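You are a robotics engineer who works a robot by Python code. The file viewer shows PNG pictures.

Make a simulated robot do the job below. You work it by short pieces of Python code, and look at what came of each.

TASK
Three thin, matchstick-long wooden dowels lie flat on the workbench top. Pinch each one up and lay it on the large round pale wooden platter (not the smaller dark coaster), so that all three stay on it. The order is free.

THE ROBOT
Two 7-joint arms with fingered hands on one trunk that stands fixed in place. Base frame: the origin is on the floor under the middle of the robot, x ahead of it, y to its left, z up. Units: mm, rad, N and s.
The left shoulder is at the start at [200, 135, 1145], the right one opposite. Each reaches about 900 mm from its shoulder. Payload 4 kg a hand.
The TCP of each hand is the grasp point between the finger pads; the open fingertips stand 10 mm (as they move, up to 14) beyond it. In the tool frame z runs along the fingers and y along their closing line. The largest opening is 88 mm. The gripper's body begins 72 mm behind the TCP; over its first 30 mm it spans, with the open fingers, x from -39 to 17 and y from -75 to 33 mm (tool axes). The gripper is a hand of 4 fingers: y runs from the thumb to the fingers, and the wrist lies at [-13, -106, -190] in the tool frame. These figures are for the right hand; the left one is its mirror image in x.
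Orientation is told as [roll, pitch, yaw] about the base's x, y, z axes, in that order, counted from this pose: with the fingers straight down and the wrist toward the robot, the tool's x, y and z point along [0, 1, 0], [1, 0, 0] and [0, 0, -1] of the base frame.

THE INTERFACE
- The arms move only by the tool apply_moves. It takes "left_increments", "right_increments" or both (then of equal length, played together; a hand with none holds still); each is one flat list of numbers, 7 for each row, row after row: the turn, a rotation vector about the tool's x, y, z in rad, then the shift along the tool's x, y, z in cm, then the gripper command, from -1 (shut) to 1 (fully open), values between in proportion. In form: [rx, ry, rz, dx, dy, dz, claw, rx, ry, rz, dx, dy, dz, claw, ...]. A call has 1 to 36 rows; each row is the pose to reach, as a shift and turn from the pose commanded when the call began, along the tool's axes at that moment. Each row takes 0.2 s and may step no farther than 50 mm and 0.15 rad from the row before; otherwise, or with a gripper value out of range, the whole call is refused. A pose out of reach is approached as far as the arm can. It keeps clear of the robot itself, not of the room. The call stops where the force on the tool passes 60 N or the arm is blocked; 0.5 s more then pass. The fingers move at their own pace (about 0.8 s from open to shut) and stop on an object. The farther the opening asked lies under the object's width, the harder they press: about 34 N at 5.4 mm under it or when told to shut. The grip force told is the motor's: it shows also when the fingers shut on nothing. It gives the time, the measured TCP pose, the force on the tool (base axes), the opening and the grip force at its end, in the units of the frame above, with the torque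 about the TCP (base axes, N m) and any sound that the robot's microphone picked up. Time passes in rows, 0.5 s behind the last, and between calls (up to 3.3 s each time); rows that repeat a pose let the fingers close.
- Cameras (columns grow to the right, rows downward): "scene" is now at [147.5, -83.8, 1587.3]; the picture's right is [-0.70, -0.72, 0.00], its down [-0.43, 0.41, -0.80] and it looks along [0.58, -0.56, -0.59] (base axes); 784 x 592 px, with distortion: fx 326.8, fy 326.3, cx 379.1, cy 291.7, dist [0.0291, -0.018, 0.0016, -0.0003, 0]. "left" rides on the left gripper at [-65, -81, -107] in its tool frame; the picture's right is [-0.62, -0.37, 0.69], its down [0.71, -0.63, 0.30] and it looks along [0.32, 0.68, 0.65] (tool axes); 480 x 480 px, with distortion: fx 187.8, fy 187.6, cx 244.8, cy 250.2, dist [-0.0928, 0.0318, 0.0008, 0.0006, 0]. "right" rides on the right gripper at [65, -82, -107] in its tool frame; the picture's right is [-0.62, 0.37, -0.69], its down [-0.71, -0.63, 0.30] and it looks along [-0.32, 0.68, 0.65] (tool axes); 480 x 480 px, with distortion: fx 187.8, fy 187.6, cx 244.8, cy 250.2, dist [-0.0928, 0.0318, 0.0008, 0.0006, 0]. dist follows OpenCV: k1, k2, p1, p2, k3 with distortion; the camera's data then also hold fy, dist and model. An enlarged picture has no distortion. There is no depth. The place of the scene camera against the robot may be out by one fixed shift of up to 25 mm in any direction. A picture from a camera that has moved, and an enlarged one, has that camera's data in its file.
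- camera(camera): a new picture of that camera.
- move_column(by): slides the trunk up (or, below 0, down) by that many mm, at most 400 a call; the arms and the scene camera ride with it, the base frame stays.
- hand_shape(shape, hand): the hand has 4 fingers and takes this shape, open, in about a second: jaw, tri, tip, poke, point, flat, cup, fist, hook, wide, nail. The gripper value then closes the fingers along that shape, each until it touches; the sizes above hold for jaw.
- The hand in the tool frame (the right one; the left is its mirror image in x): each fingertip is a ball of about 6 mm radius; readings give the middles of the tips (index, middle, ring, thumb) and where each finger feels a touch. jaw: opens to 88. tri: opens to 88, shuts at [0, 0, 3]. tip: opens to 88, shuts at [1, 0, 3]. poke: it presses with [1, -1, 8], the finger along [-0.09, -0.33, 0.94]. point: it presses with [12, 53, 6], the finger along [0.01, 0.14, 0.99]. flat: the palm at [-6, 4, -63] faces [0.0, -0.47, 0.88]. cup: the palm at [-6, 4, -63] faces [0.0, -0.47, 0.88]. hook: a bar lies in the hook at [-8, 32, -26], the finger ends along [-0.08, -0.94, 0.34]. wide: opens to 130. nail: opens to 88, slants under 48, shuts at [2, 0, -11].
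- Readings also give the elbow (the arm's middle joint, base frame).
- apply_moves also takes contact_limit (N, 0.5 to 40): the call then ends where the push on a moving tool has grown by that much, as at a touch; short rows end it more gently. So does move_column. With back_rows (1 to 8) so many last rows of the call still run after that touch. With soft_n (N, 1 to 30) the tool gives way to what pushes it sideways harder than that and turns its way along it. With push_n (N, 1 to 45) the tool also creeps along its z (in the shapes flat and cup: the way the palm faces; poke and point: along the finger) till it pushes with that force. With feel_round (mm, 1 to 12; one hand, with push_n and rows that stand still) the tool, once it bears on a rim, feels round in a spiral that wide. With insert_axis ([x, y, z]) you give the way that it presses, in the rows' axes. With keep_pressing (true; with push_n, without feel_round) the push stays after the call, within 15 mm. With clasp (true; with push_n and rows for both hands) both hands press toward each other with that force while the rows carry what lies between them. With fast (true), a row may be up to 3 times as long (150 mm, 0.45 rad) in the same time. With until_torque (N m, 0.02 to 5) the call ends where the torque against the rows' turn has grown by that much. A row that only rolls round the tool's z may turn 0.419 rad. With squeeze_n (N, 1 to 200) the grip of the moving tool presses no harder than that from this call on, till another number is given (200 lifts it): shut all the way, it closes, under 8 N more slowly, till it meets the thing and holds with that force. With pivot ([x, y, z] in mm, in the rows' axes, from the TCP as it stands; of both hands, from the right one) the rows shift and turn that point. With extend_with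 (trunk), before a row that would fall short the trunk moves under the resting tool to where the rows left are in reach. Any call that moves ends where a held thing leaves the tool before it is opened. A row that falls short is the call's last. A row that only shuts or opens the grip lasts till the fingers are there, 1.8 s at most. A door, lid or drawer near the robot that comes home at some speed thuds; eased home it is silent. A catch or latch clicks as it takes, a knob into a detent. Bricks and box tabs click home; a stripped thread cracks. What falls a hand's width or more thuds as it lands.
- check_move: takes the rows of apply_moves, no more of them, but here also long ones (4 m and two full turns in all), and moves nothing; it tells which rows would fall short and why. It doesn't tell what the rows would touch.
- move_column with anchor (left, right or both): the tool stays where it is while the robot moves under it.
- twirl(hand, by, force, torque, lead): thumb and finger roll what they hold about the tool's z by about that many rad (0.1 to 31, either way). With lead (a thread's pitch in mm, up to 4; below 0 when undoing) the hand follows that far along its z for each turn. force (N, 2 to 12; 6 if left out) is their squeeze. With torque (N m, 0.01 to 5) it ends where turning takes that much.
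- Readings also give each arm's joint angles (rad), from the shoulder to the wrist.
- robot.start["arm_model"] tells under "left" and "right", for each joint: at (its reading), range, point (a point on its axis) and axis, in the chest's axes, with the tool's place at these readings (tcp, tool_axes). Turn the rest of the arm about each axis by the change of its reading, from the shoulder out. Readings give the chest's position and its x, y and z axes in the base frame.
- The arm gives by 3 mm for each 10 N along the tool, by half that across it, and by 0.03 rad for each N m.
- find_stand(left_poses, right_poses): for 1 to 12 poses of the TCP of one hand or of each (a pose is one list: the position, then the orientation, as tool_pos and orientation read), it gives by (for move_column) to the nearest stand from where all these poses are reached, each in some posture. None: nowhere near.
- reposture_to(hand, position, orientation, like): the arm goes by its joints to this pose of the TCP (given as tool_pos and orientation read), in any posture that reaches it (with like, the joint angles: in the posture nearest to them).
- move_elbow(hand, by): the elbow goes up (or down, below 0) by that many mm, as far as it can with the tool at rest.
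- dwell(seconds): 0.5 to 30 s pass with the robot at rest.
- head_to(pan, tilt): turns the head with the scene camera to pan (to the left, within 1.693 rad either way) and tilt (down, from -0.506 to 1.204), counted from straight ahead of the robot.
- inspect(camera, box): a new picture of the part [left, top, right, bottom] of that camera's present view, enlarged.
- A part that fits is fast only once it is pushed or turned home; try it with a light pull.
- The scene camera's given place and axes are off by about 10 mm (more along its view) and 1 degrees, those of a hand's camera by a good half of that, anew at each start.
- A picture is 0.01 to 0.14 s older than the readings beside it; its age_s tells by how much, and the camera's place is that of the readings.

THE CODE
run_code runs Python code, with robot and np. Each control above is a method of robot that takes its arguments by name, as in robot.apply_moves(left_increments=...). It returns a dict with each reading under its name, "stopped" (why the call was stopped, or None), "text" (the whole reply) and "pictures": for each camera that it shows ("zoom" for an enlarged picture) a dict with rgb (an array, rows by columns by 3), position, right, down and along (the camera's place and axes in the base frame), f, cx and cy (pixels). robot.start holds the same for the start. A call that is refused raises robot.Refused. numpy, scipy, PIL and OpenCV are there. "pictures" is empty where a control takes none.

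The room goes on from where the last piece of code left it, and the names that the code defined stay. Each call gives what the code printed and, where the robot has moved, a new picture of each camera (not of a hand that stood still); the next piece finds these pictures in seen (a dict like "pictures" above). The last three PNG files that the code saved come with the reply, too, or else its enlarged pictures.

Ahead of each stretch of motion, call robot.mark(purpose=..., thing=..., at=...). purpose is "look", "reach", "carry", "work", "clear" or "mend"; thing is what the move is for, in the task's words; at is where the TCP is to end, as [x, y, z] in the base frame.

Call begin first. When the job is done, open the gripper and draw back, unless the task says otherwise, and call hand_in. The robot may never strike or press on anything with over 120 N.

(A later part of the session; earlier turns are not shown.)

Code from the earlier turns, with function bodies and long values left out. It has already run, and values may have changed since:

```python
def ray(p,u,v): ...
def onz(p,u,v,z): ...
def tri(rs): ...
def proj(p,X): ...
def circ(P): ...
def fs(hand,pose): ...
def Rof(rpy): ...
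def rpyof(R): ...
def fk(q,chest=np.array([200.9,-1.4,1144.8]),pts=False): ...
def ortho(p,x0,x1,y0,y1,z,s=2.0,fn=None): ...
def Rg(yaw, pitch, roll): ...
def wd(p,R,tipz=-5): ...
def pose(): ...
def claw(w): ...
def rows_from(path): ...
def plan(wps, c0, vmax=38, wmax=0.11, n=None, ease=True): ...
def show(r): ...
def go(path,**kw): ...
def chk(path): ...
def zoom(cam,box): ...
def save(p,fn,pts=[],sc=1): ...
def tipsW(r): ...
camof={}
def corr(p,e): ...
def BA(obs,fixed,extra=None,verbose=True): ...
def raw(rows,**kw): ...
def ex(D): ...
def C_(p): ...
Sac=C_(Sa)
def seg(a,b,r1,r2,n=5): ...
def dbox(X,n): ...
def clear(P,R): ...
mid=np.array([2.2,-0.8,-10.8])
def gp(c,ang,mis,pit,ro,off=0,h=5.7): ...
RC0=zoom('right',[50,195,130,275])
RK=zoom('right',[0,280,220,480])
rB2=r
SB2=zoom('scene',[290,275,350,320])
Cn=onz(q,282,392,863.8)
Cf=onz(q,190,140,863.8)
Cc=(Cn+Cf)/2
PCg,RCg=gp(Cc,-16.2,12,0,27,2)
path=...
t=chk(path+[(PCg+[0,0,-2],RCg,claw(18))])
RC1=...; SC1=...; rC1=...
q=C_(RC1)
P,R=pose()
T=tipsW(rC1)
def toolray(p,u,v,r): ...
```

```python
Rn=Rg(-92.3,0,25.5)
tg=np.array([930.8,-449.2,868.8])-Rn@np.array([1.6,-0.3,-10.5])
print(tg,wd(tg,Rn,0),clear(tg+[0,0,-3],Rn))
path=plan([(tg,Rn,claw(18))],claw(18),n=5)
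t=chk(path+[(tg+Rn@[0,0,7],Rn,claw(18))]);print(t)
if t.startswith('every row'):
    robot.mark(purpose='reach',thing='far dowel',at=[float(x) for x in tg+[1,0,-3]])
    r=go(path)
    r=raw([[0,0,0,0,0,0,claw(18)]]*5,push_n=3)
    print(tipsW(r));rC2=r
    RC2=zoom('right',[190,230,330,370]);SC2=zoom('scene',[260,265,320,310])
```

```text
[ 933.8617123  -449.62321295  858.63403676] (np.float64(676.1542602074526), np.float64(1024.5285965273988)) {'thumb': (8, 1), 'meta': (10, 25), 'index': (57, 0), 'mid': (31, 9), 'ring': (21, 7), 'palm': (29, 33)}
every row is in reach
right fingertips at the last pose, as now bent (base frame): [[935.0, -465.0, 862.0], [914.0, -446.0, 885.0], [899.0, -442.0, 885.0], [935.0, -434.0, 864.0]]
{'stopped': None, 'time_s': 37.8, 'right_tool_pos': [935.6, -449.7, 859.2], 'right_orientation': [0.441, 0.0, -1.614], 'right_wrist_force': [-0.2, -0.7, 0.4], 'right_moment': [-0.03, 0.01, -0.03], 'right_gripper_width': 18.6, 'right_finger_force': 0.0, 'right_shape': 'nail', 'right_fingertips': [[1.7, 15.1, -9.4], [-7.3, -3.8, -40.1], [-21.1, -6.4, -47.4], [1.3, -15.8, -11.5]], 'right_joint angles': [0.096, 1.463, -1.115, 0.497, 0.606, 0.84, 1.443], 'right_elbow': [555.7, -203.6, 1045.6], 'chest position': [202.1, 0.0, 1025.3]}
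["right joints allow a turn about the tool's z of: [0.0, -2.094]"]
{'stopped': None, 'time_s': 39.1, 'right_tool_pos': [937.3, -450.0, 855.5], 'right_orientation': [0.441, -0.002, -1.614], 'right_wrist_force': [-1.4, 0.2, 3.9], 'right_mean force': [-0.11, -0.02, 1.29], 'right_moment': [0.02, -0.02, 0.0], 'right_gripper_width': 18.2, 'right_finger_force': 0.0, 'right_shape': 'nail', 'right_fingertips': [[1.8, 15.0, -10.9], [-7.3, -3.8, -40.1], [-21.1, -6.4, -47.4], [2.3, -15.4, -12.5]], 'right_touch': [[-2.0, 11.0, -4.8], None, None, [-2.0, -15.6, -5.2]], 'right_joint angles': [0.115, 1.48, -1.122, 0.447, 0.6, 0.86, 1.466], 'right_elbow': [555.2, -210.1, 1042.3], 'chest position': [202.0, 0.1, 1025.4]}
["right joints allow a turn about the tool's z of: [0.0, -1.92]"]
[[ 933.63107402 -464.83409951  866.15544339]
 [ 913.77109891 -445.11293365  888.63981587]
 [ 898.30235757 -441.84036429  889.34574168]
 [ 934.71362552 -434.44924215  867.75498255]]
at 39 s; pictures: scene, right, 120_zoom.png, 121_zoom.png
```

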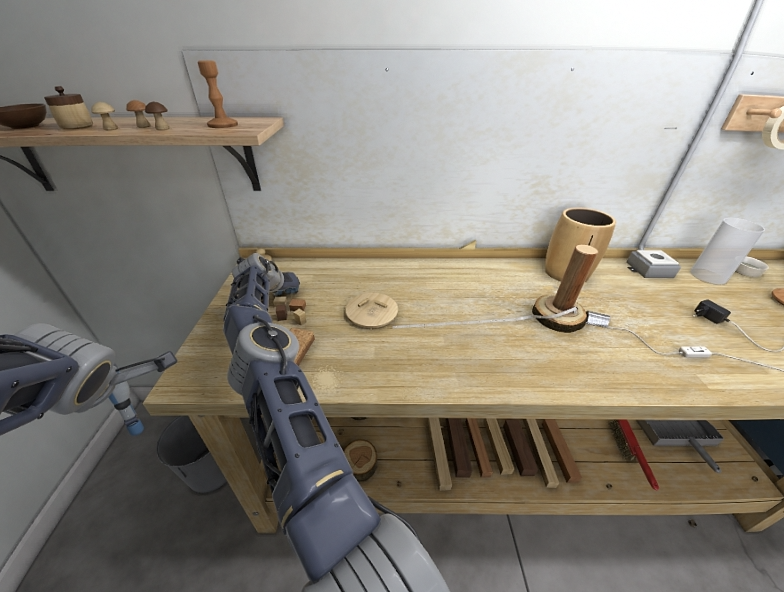

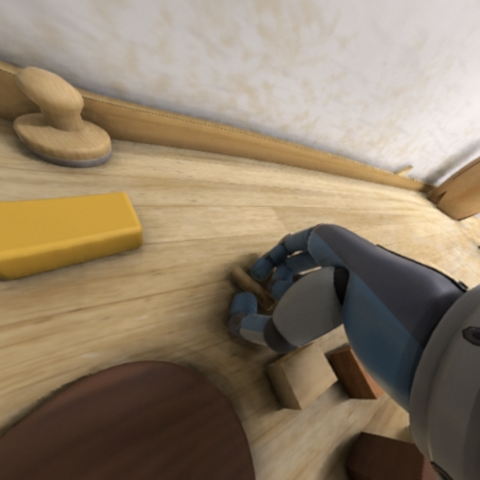

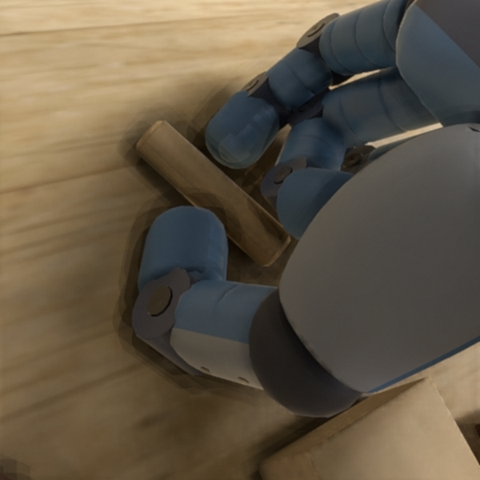

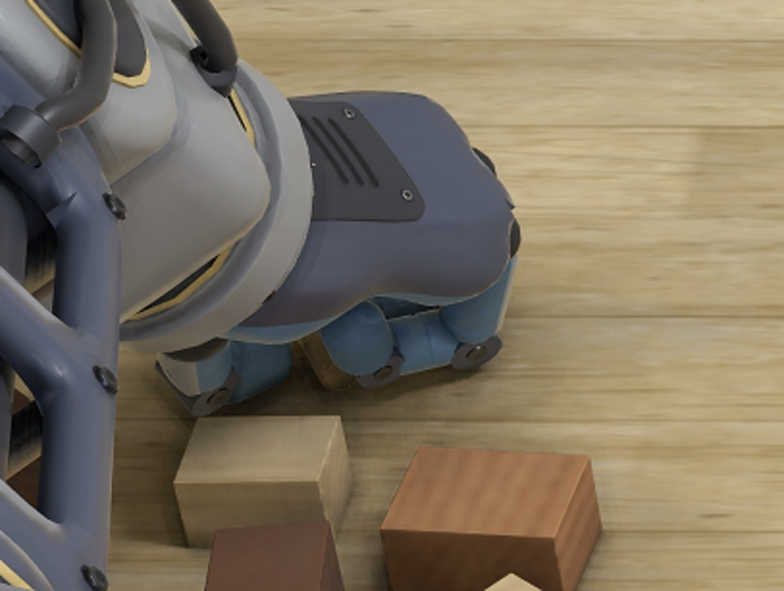

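```python
r=raw([[0,0,0,0,0,0,-1]]*4,push_n=3,squeeze_n=5)
RC3=zoom('right',[190,230,300,340]);rC3=r
if r['right_gripper_width']>3:
    robot.mark(purpose='carry',thing='far dowel',at=[656,-543,872])
    P,R=pose()
    r=go([(P+[-0.4*i,0,8*i],R,-1) for i in range(1,6)])
    RC4=zoom('right',[190,230,300,340]);SC4=zoom('scene',[260,255,320,300]);rC4=r
```

```text
{'stopped': None, 'time_s': 40.4, 'right_tool_pos': [937.6, -449.7, 856.0], 'right_orientation': [0.441, -0.002, -1.614], 'right_wrist_force': [-0.8, 0.6, 2.7], 'right_mean force': [-0.15, -0.06, 2.78], 'right_moment': [-0.02, 0.04, 0.0], 'right_gripper_width': 7.1, 'right_finger_force': 3.0, 'right_shape': 'nail', 'right_fingertips': [[3.8, 7.1, -11.2], [-6.1, -3.6, -43.0], [-21.3, -6.5, -49.9], [1.8, -11.1, -11.9]], 'right_touch': [[1.8, 4.6, -9.5], None, None, [0.5, -7.8, -9.5]], 'right_joint angles': [0.119, 1.482, -1.122, 0.443, 0.6, 0.862, 1.468], 'right_elbow': [553.2, -211.6, 1040.9], 'chest position': [202.1, 0.0, 1025.3]}
["right joints allow a turn about the tool's z of: [0.0, -1.92]"]
{'stopped': None, 'time_s': 41.9, 'right_tool_pos': [934.3, -449.1, 893.2], 'right_orientation': [0.441, 0.0, -1.616], 'right_wrist_force': [-0.1, 0.0, 0.7], 'right_moment': [0.0, 0.0, 0.02], 'right_gripper_width': 5.9, 'right_finger_force': 3.3, 'right_shape': 'nail', 'right_fingertips': [[3.0, 6.9, -9.2], [-6.9, -2.4, -44.8], [-21.3, -5.1, -50.9], [3.4, -10.5, -12.4]], 'right_touch': [[3.2, 2.9, -10.6], None, None, [2.3, -6.8, -10.7]], 'right_joint angles': [0.112, 1.417, -1.112, 0.464, 0.59, 0.899, 1.431], 'right_elbow': [556.7, -208.0, 1062.2], 'chest position': [202.1, 0.0, 1025.3]}
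["right joints allow a turn about the tool's z of: [0.0, -2.094]"]
at 42 s; pictures: scene, right, 124_zoom.png, 126_zoom.png, 127_zoom.png
```

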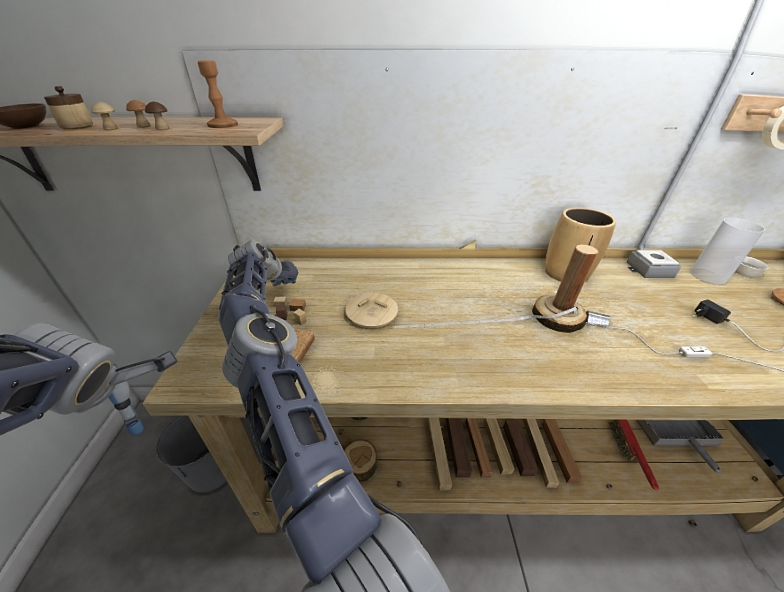

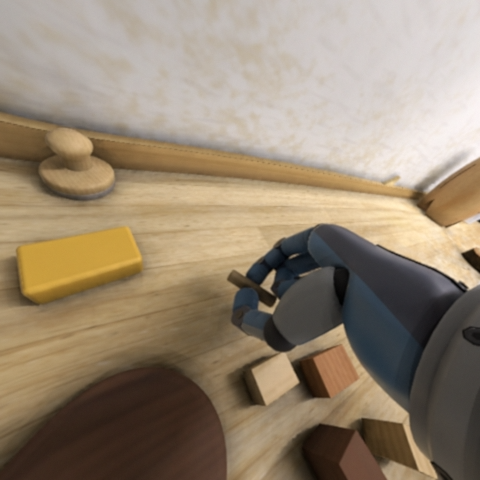

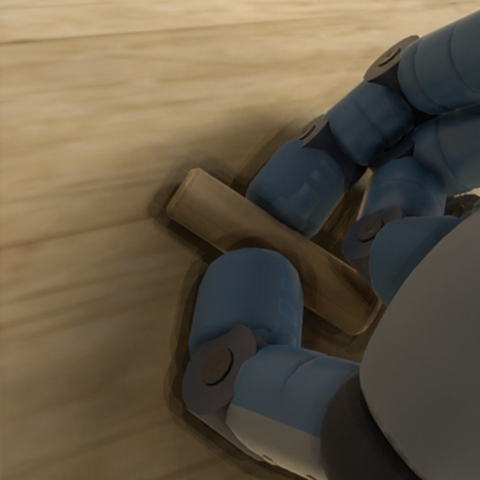

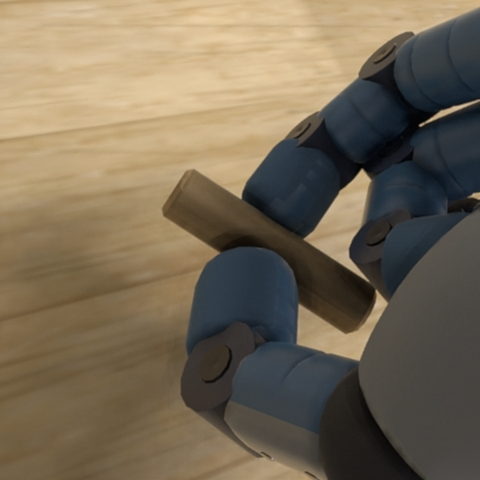

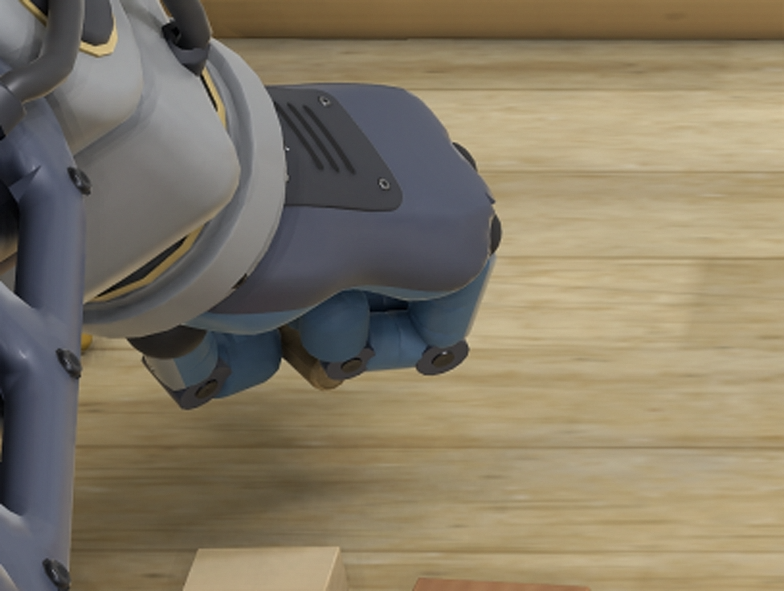

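```python
SP2=zoom('scene',[335,283,410,339]);camof[id(SP2)]=0
ortho(C_(SP2),585,755,-655,-485,880,4,'op.png')
```

```text
at 42 s; pictures: op.png
```

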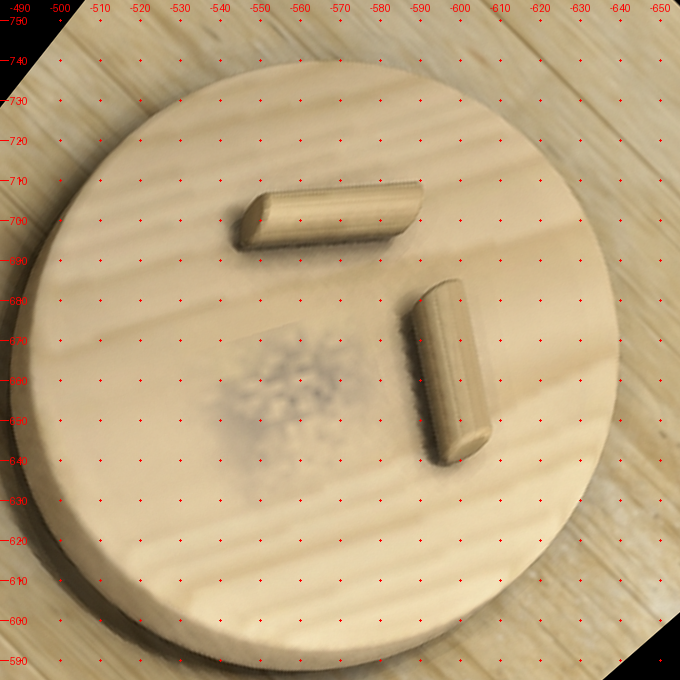

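```python
Rp=Rg(-82,0,23)
tgt=np.array([654,-544,876+6+5])-Rp@mid
robot.mark(purpose='carry',thing='far dowel',at=[float(tgt[0]),float(tgt[1]),872.0])
P,R=pose()
path=plan([([860,-492,912],Rg(-89,0,25),-1),([720,-534,908],Rg(-84,0,23.5),-1),(tgt+[6,1,18],Rp,-1),(tgt,Rp,-1)],-1,vmax=28)
print([min(v[0] for v in clear(p,R_).values()) for p,R_,c in path]);print([p.round().tolist() for p,_,_ in path])
t=chk(path);print(len(path),t,tgt)
if t.startswith('every row'):
    r=go(path)
    if r['stopped'] is None and r['right_gripper_width']>3:
        P,R=pose()
        r=go([(P+[0,0,-1.5*i],R,-1) for i in range(1,9)],contact_limit=1.5)
        print(tipsW(r))
    RC5=zoom('right',[190,230,300,340])
```

```text
[33, 35, 39, 43, 43, 42, 51, 64, 70, 83, 99, 119, 135, 141, 144, 144]
[[929.0, -453.0, 895.0], [918.0, -460.0, 899.0], [900.0, -472.0, 905.0], [879.0, -483.0, 910.0], [857.0, -493.0, 912.0], [835.0, -502.0, 912.0], [811.0, -510.0, 911.0], [788.0, -517.0, 911.0], [764.0, -524.0, 910.0], [740.0, -530.0, 909.0], [716.0, -535.0, 908.0], [689.0, -539.0, 904.0], [669.0, -542.0, 898.0], [661.0, -544.0, 892.0], [657.0, -544.0, 882.0], [656.0, -544.0, 876.0]]
16 every row is in reach
right fingertips at the last pose, as now bent (base frame): [[658.0, -553.0, 887.0], [633.0, -546.0, 916.0], [618.0, -546.0, 916.0], [654.0, -535.0, 889.0]] [ 656.28476449 -544.48675935  876.1989391 ]
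{'stopped': None, 'time_s': 45.6, 'right_tool_pos': [658.2, -544.8, 877.7], 'right_orientation': [0.402, 0.002, -1.427], 'right_wrist_force': [0.2, 0.2, -1.0], 'right_moment': [0.02, 0.03, 0.02], 'right_gripper_width': 5.2, 'right_finger_force': 3.1, 'right_shape': 'nail', 'right_fingertips': [[3.0, 6.9, -9.2], [-6.9, -2.4, -44.8], [-21.3, -5.1, -50.9], [3.4, -10.5, -12.4]], 'right_touch': [[3.5, 3.7, -9.8], None, None, [1.8, -6.4, -10.9]], 'right_joint angles': [0.581, 0.693, -0.199, 1.812, 0.532, -0.089, 0.33], 'right_elbow': [409.6, -282.1, 1280.4], 'chest position': [201.8, -0.1, 1025.3]}
["right joints allow a turn about the tool's z of: [2.618, -4.014]"]
{'stopped': "stopped in row 6 (right hand): the force on the tool changed by as much as was asked; the commanded pose now lies on the row's line, as far along as the tool got", 'time_s': 47.2, 'right_tool_pos': [656.6, -546.8, 871.6], 'right_orientation': [0.402, 0.002, -1.427], 'right_wrist_force': [0.4, -0.1, -0.5], 'right_moment': [-0.03, 0.0, 0.02], 'right_gripper_width': 5.2, 'right_finger_force': 3.0, 'right_shape': 'nail', 'right_fingertips': [[3.0, 6.9, -9.2], [-6.9, -2.4, -44.8], [-21.3, -5.1, -50.9], [3.4, -10.5, -12.4]], 'right_touch': [[2.7, 4.7, -9.1], None, None, [1.7, -6.4, -10.9]], 'right_joint angles': [0.593, 0.702, -0.185, 1.813, 0.527, -0.103, 0.332], 'right_elbow': [411.5, -286.8, 1278.5], 'chest position': [201.8, -0.1, 1025.3]}
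["right joints allow a turn about the tool's z of: [2.618, -4.014]", "stopped in row 6 (right hand): the force on the tool changed by as much as was asked; the commanded pose now lies on the row's line, as far along as the tool got"]
[[ 656.76144831 -553.7680476   881.22653869]
 [ 632.63519803 -547.92283805  910.13358926]
 [ 616.77096437 -547.4917181   910.11855977]
 [ 653.39410379 -536.680471    884.36273334]]
at 47 s; pictures: scene, right, 133_zoom.png
```

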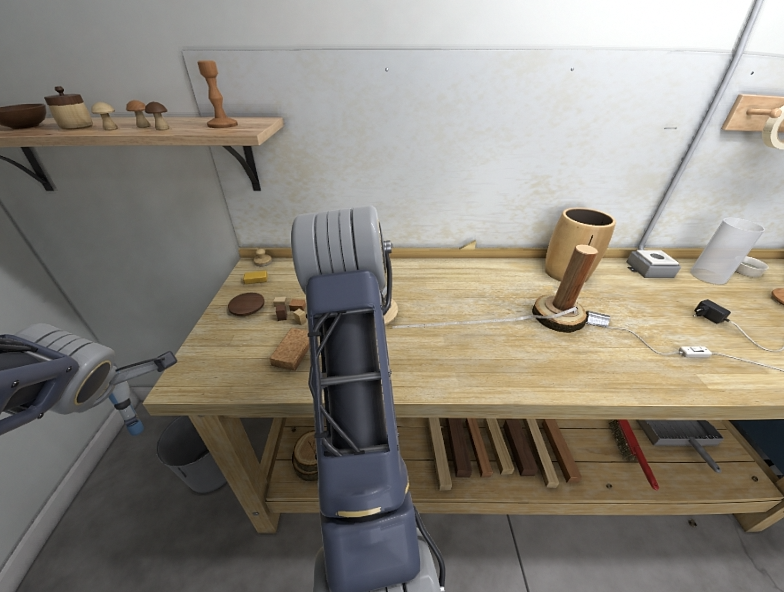

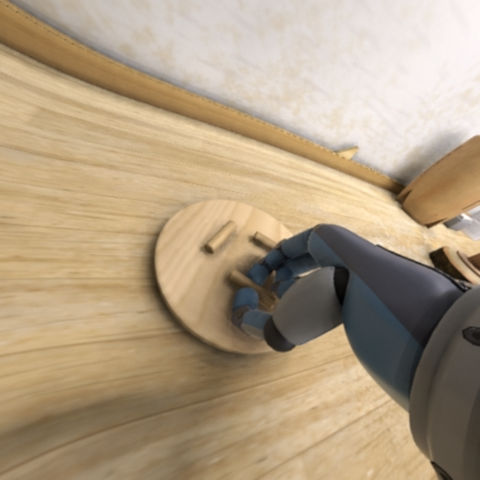

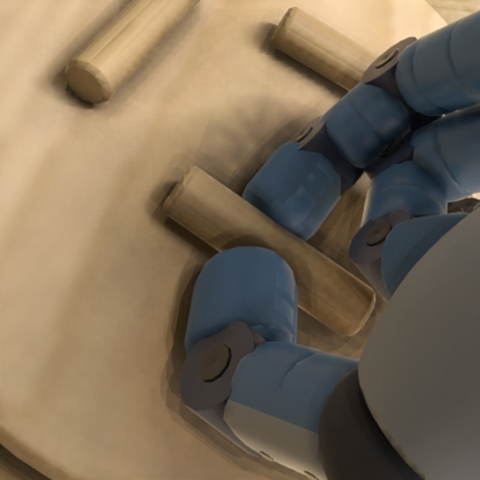

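```python
robot.mark(purpose='clear',thing='far dowel',at=[657,-547,872])
r=raw([[0,0,0,0,0,0,claw(w)] for w in (6,9,12,15,18)])
RC6=zoom('right',[190,230,300,340])
```

```text
{'stopped': None, 'time_s': 48.8, 'right_tool_pos': [656.7, -546.7, 871.6], 'right_orientation': [0.402, 0.002, -1.427], 'right_wrist_force': [-0.1, -0.6, 1.3], 'right_mean force': [-0.01, 0.1, 0.59], 'right_moment': [0.0, -0.03, 0.0], 'right_gripper_width': 21.7, 'right_finger_force': 0.1, 'right_shape': 'nail', 'right_fingertips': [[2.0, 18.1, -10.4], [-7.1, -3.5, -40.7], [-21.0, -6.0, -46.2], [1.9, -16.4, -11.9]], 'right_touch': [[-2.6, 21.1, -6.6], None, None, None], 'right_joint angles': [0.593, 0.702, -0.185, 1.813, 0.527, -0.105, 0.332], 'right_elbow': [411.5, -286.8, 1278.5], 'chest position': [201.8, -0.1, 1025.3]}
["right joints allow a turn about the tool's z of: [2.618, -4.014]"]
at 49 s; pictures: scene, right, 136_zoom.png
```

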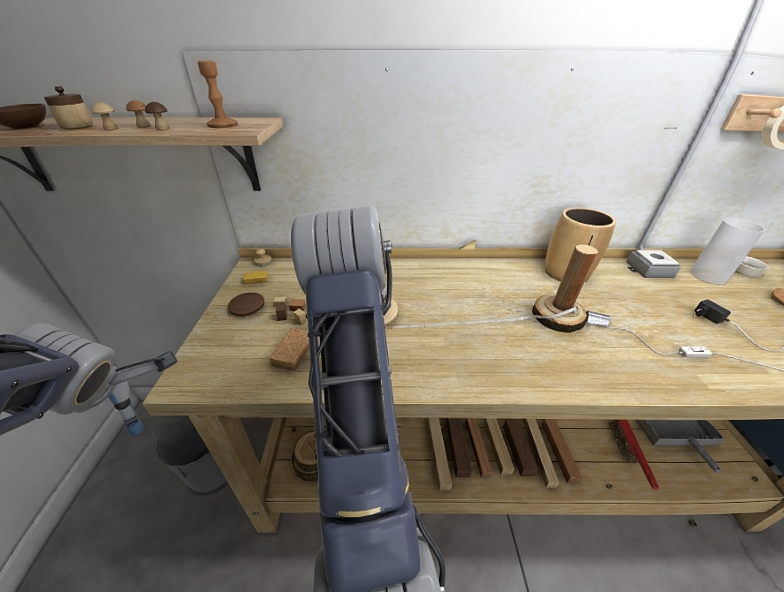

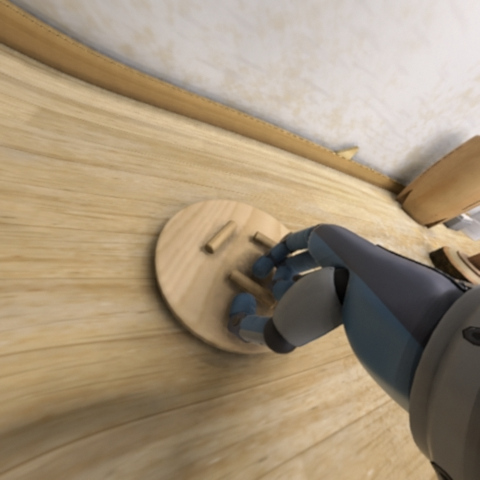

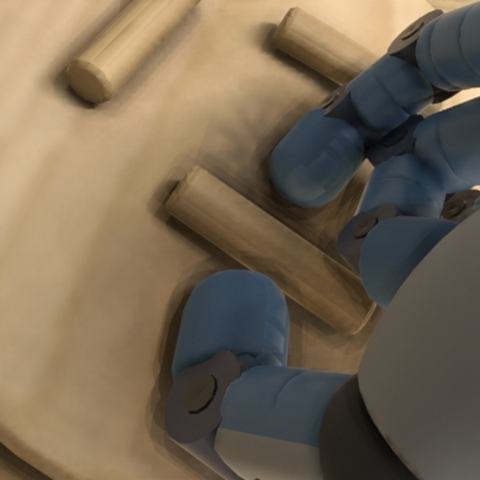

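```python
P,R=pose()
end=np.array([480,-530,1000.]);Re=Rg(-40,0,0)
path=plan([(P+[0,0,20],R,claw(18)),(P+[-6,0,48],Rg(-79,0,21),claw(18)),(P+[-70,6,100],Rg(-62,0,11),claw(55)),(end,Re,1.0)],claw(18),vmax=26,wmax=0.12)
t=chk(path);print(len(path),t)
if t.startswith('every row'):
    robot.mark(purpose='clear',thing='far dowel',at=[float(x) for x in end])
    r=go(path)
    SE=zoom('scene',[225,245,425,396]);SE2=zoom('scene',[335,283,410,339])
```

```text
14 every row is in reach
right fingertips at the last pose, as now bent (base frame): [[496.0, -539.0, 1011.0], [474.0, -532.0, 1040.0], [463.0, -541.0, 1047.0], [470.0, -517.0, 1012.0]]
{'stopped': None, 'time_s': 52.0, 'right_tool_pos': [481.6, -527.5, 1000.0], 'right_orientation': [0.002, -0.002, -0.703], 'right_wrist_force': [-1.2, 0.2, -0.1], 'right_moment': [0.03, -0.03, 0.02], 'right_gripper_width': 86.3, 'right_finger_force': 0.1, 'right_shape': 'nail', 'right_fingertips': [[-0.3, 48.1, 2.7], [-6.6, -3.1, -40.1], [-21.0, -6.0, -46.2], [0.6, -50.0, 1.3]], 'right_joint angles': [1.347, 0.234, 0.337, 2.046, 0.468, 0.288, -0.75], 'right_elbow': [236.3, -245.8, 1366.8], 'chest position': [201.6, -0.1, 1025.4]}
["right joints allow a turn about the tool's z of: [0.175, -3.316]"]
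at 52 s; pictures: scene, right, 140_zoom.png, 141_zoom.png
```

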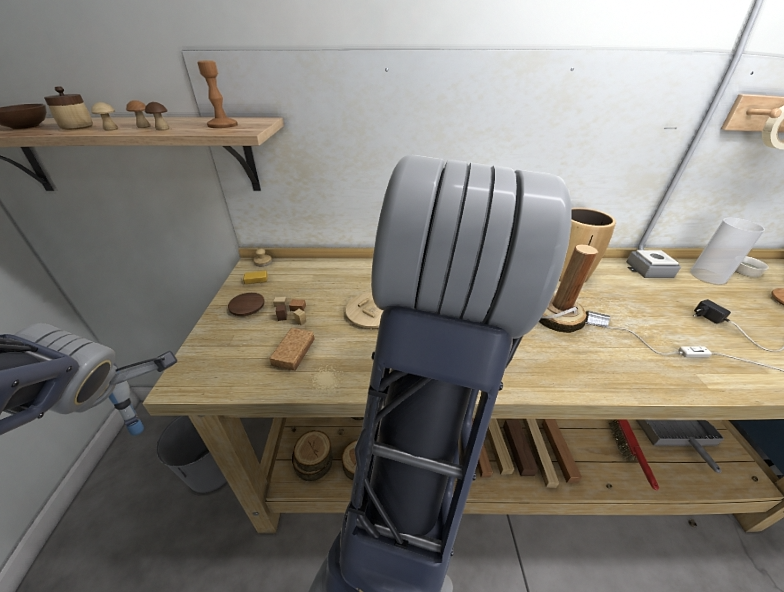

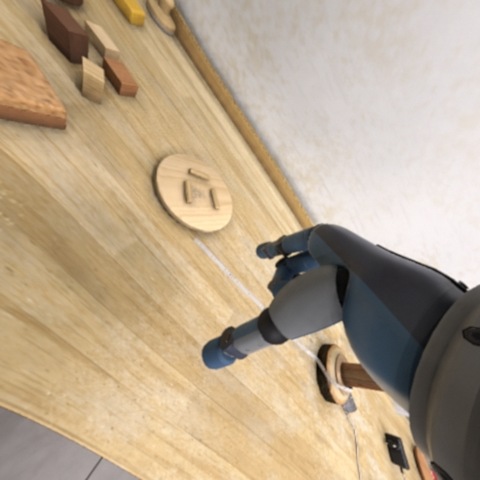

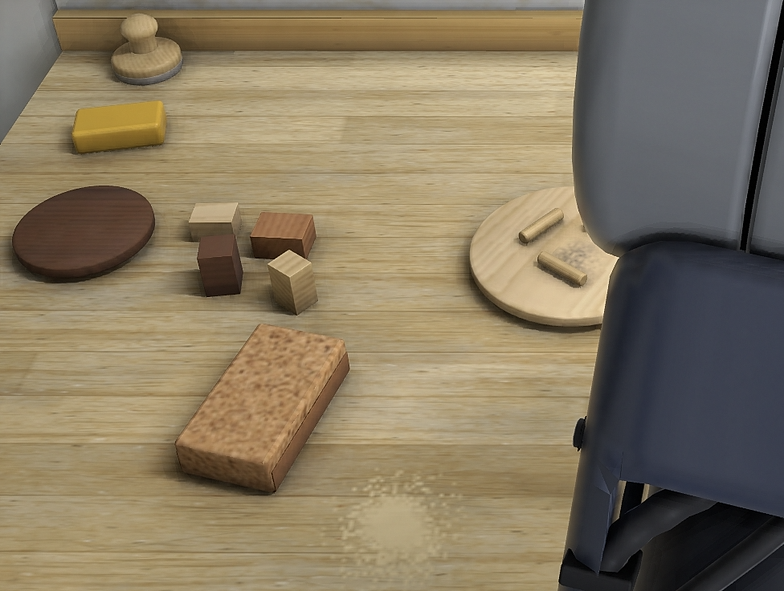

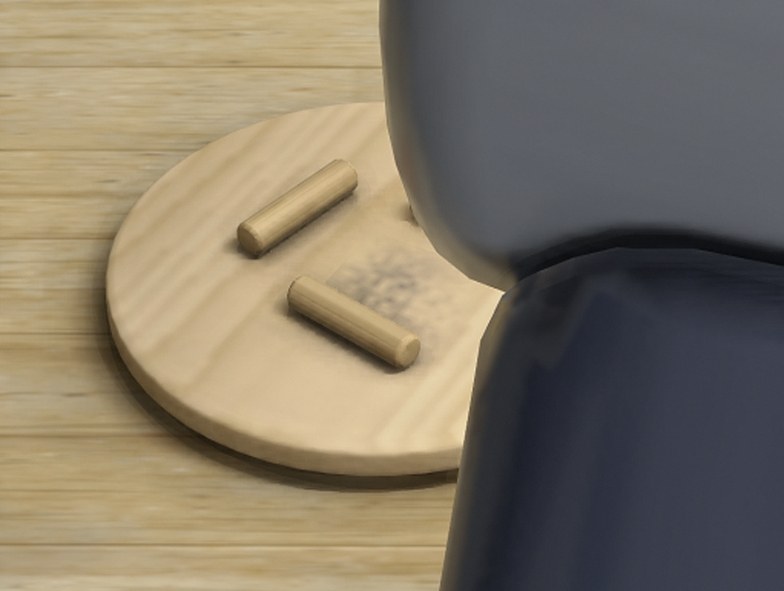

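```python
RE=zoom('right',[140,140,245,245]);camof[id(RE)]=1
ortho(C_(RE),585,755,-655,-485,880,3,'oe.png');save(RE,'re.png')
```

```text
at 52 s; pictures: oe.png, re.png
```

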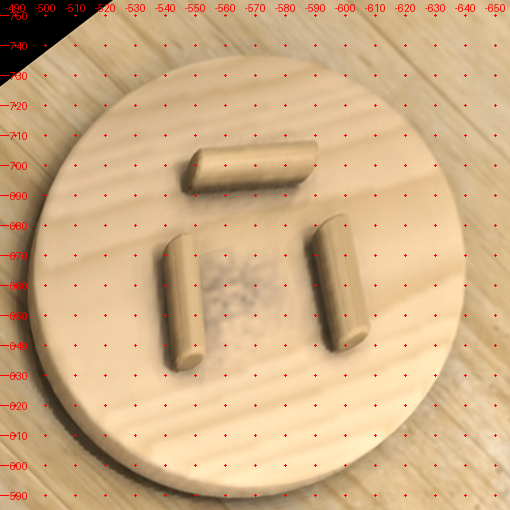

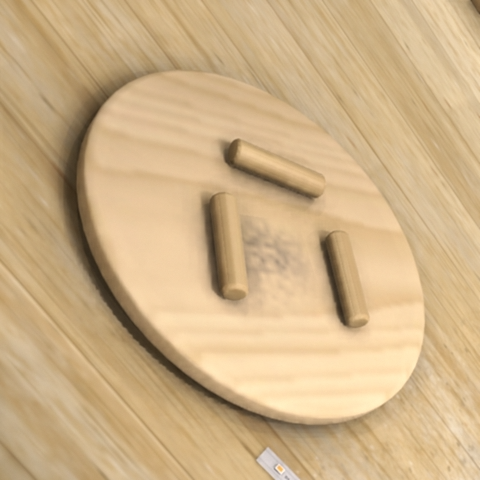

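Request:
hand_in()

```text
Handed in.
```

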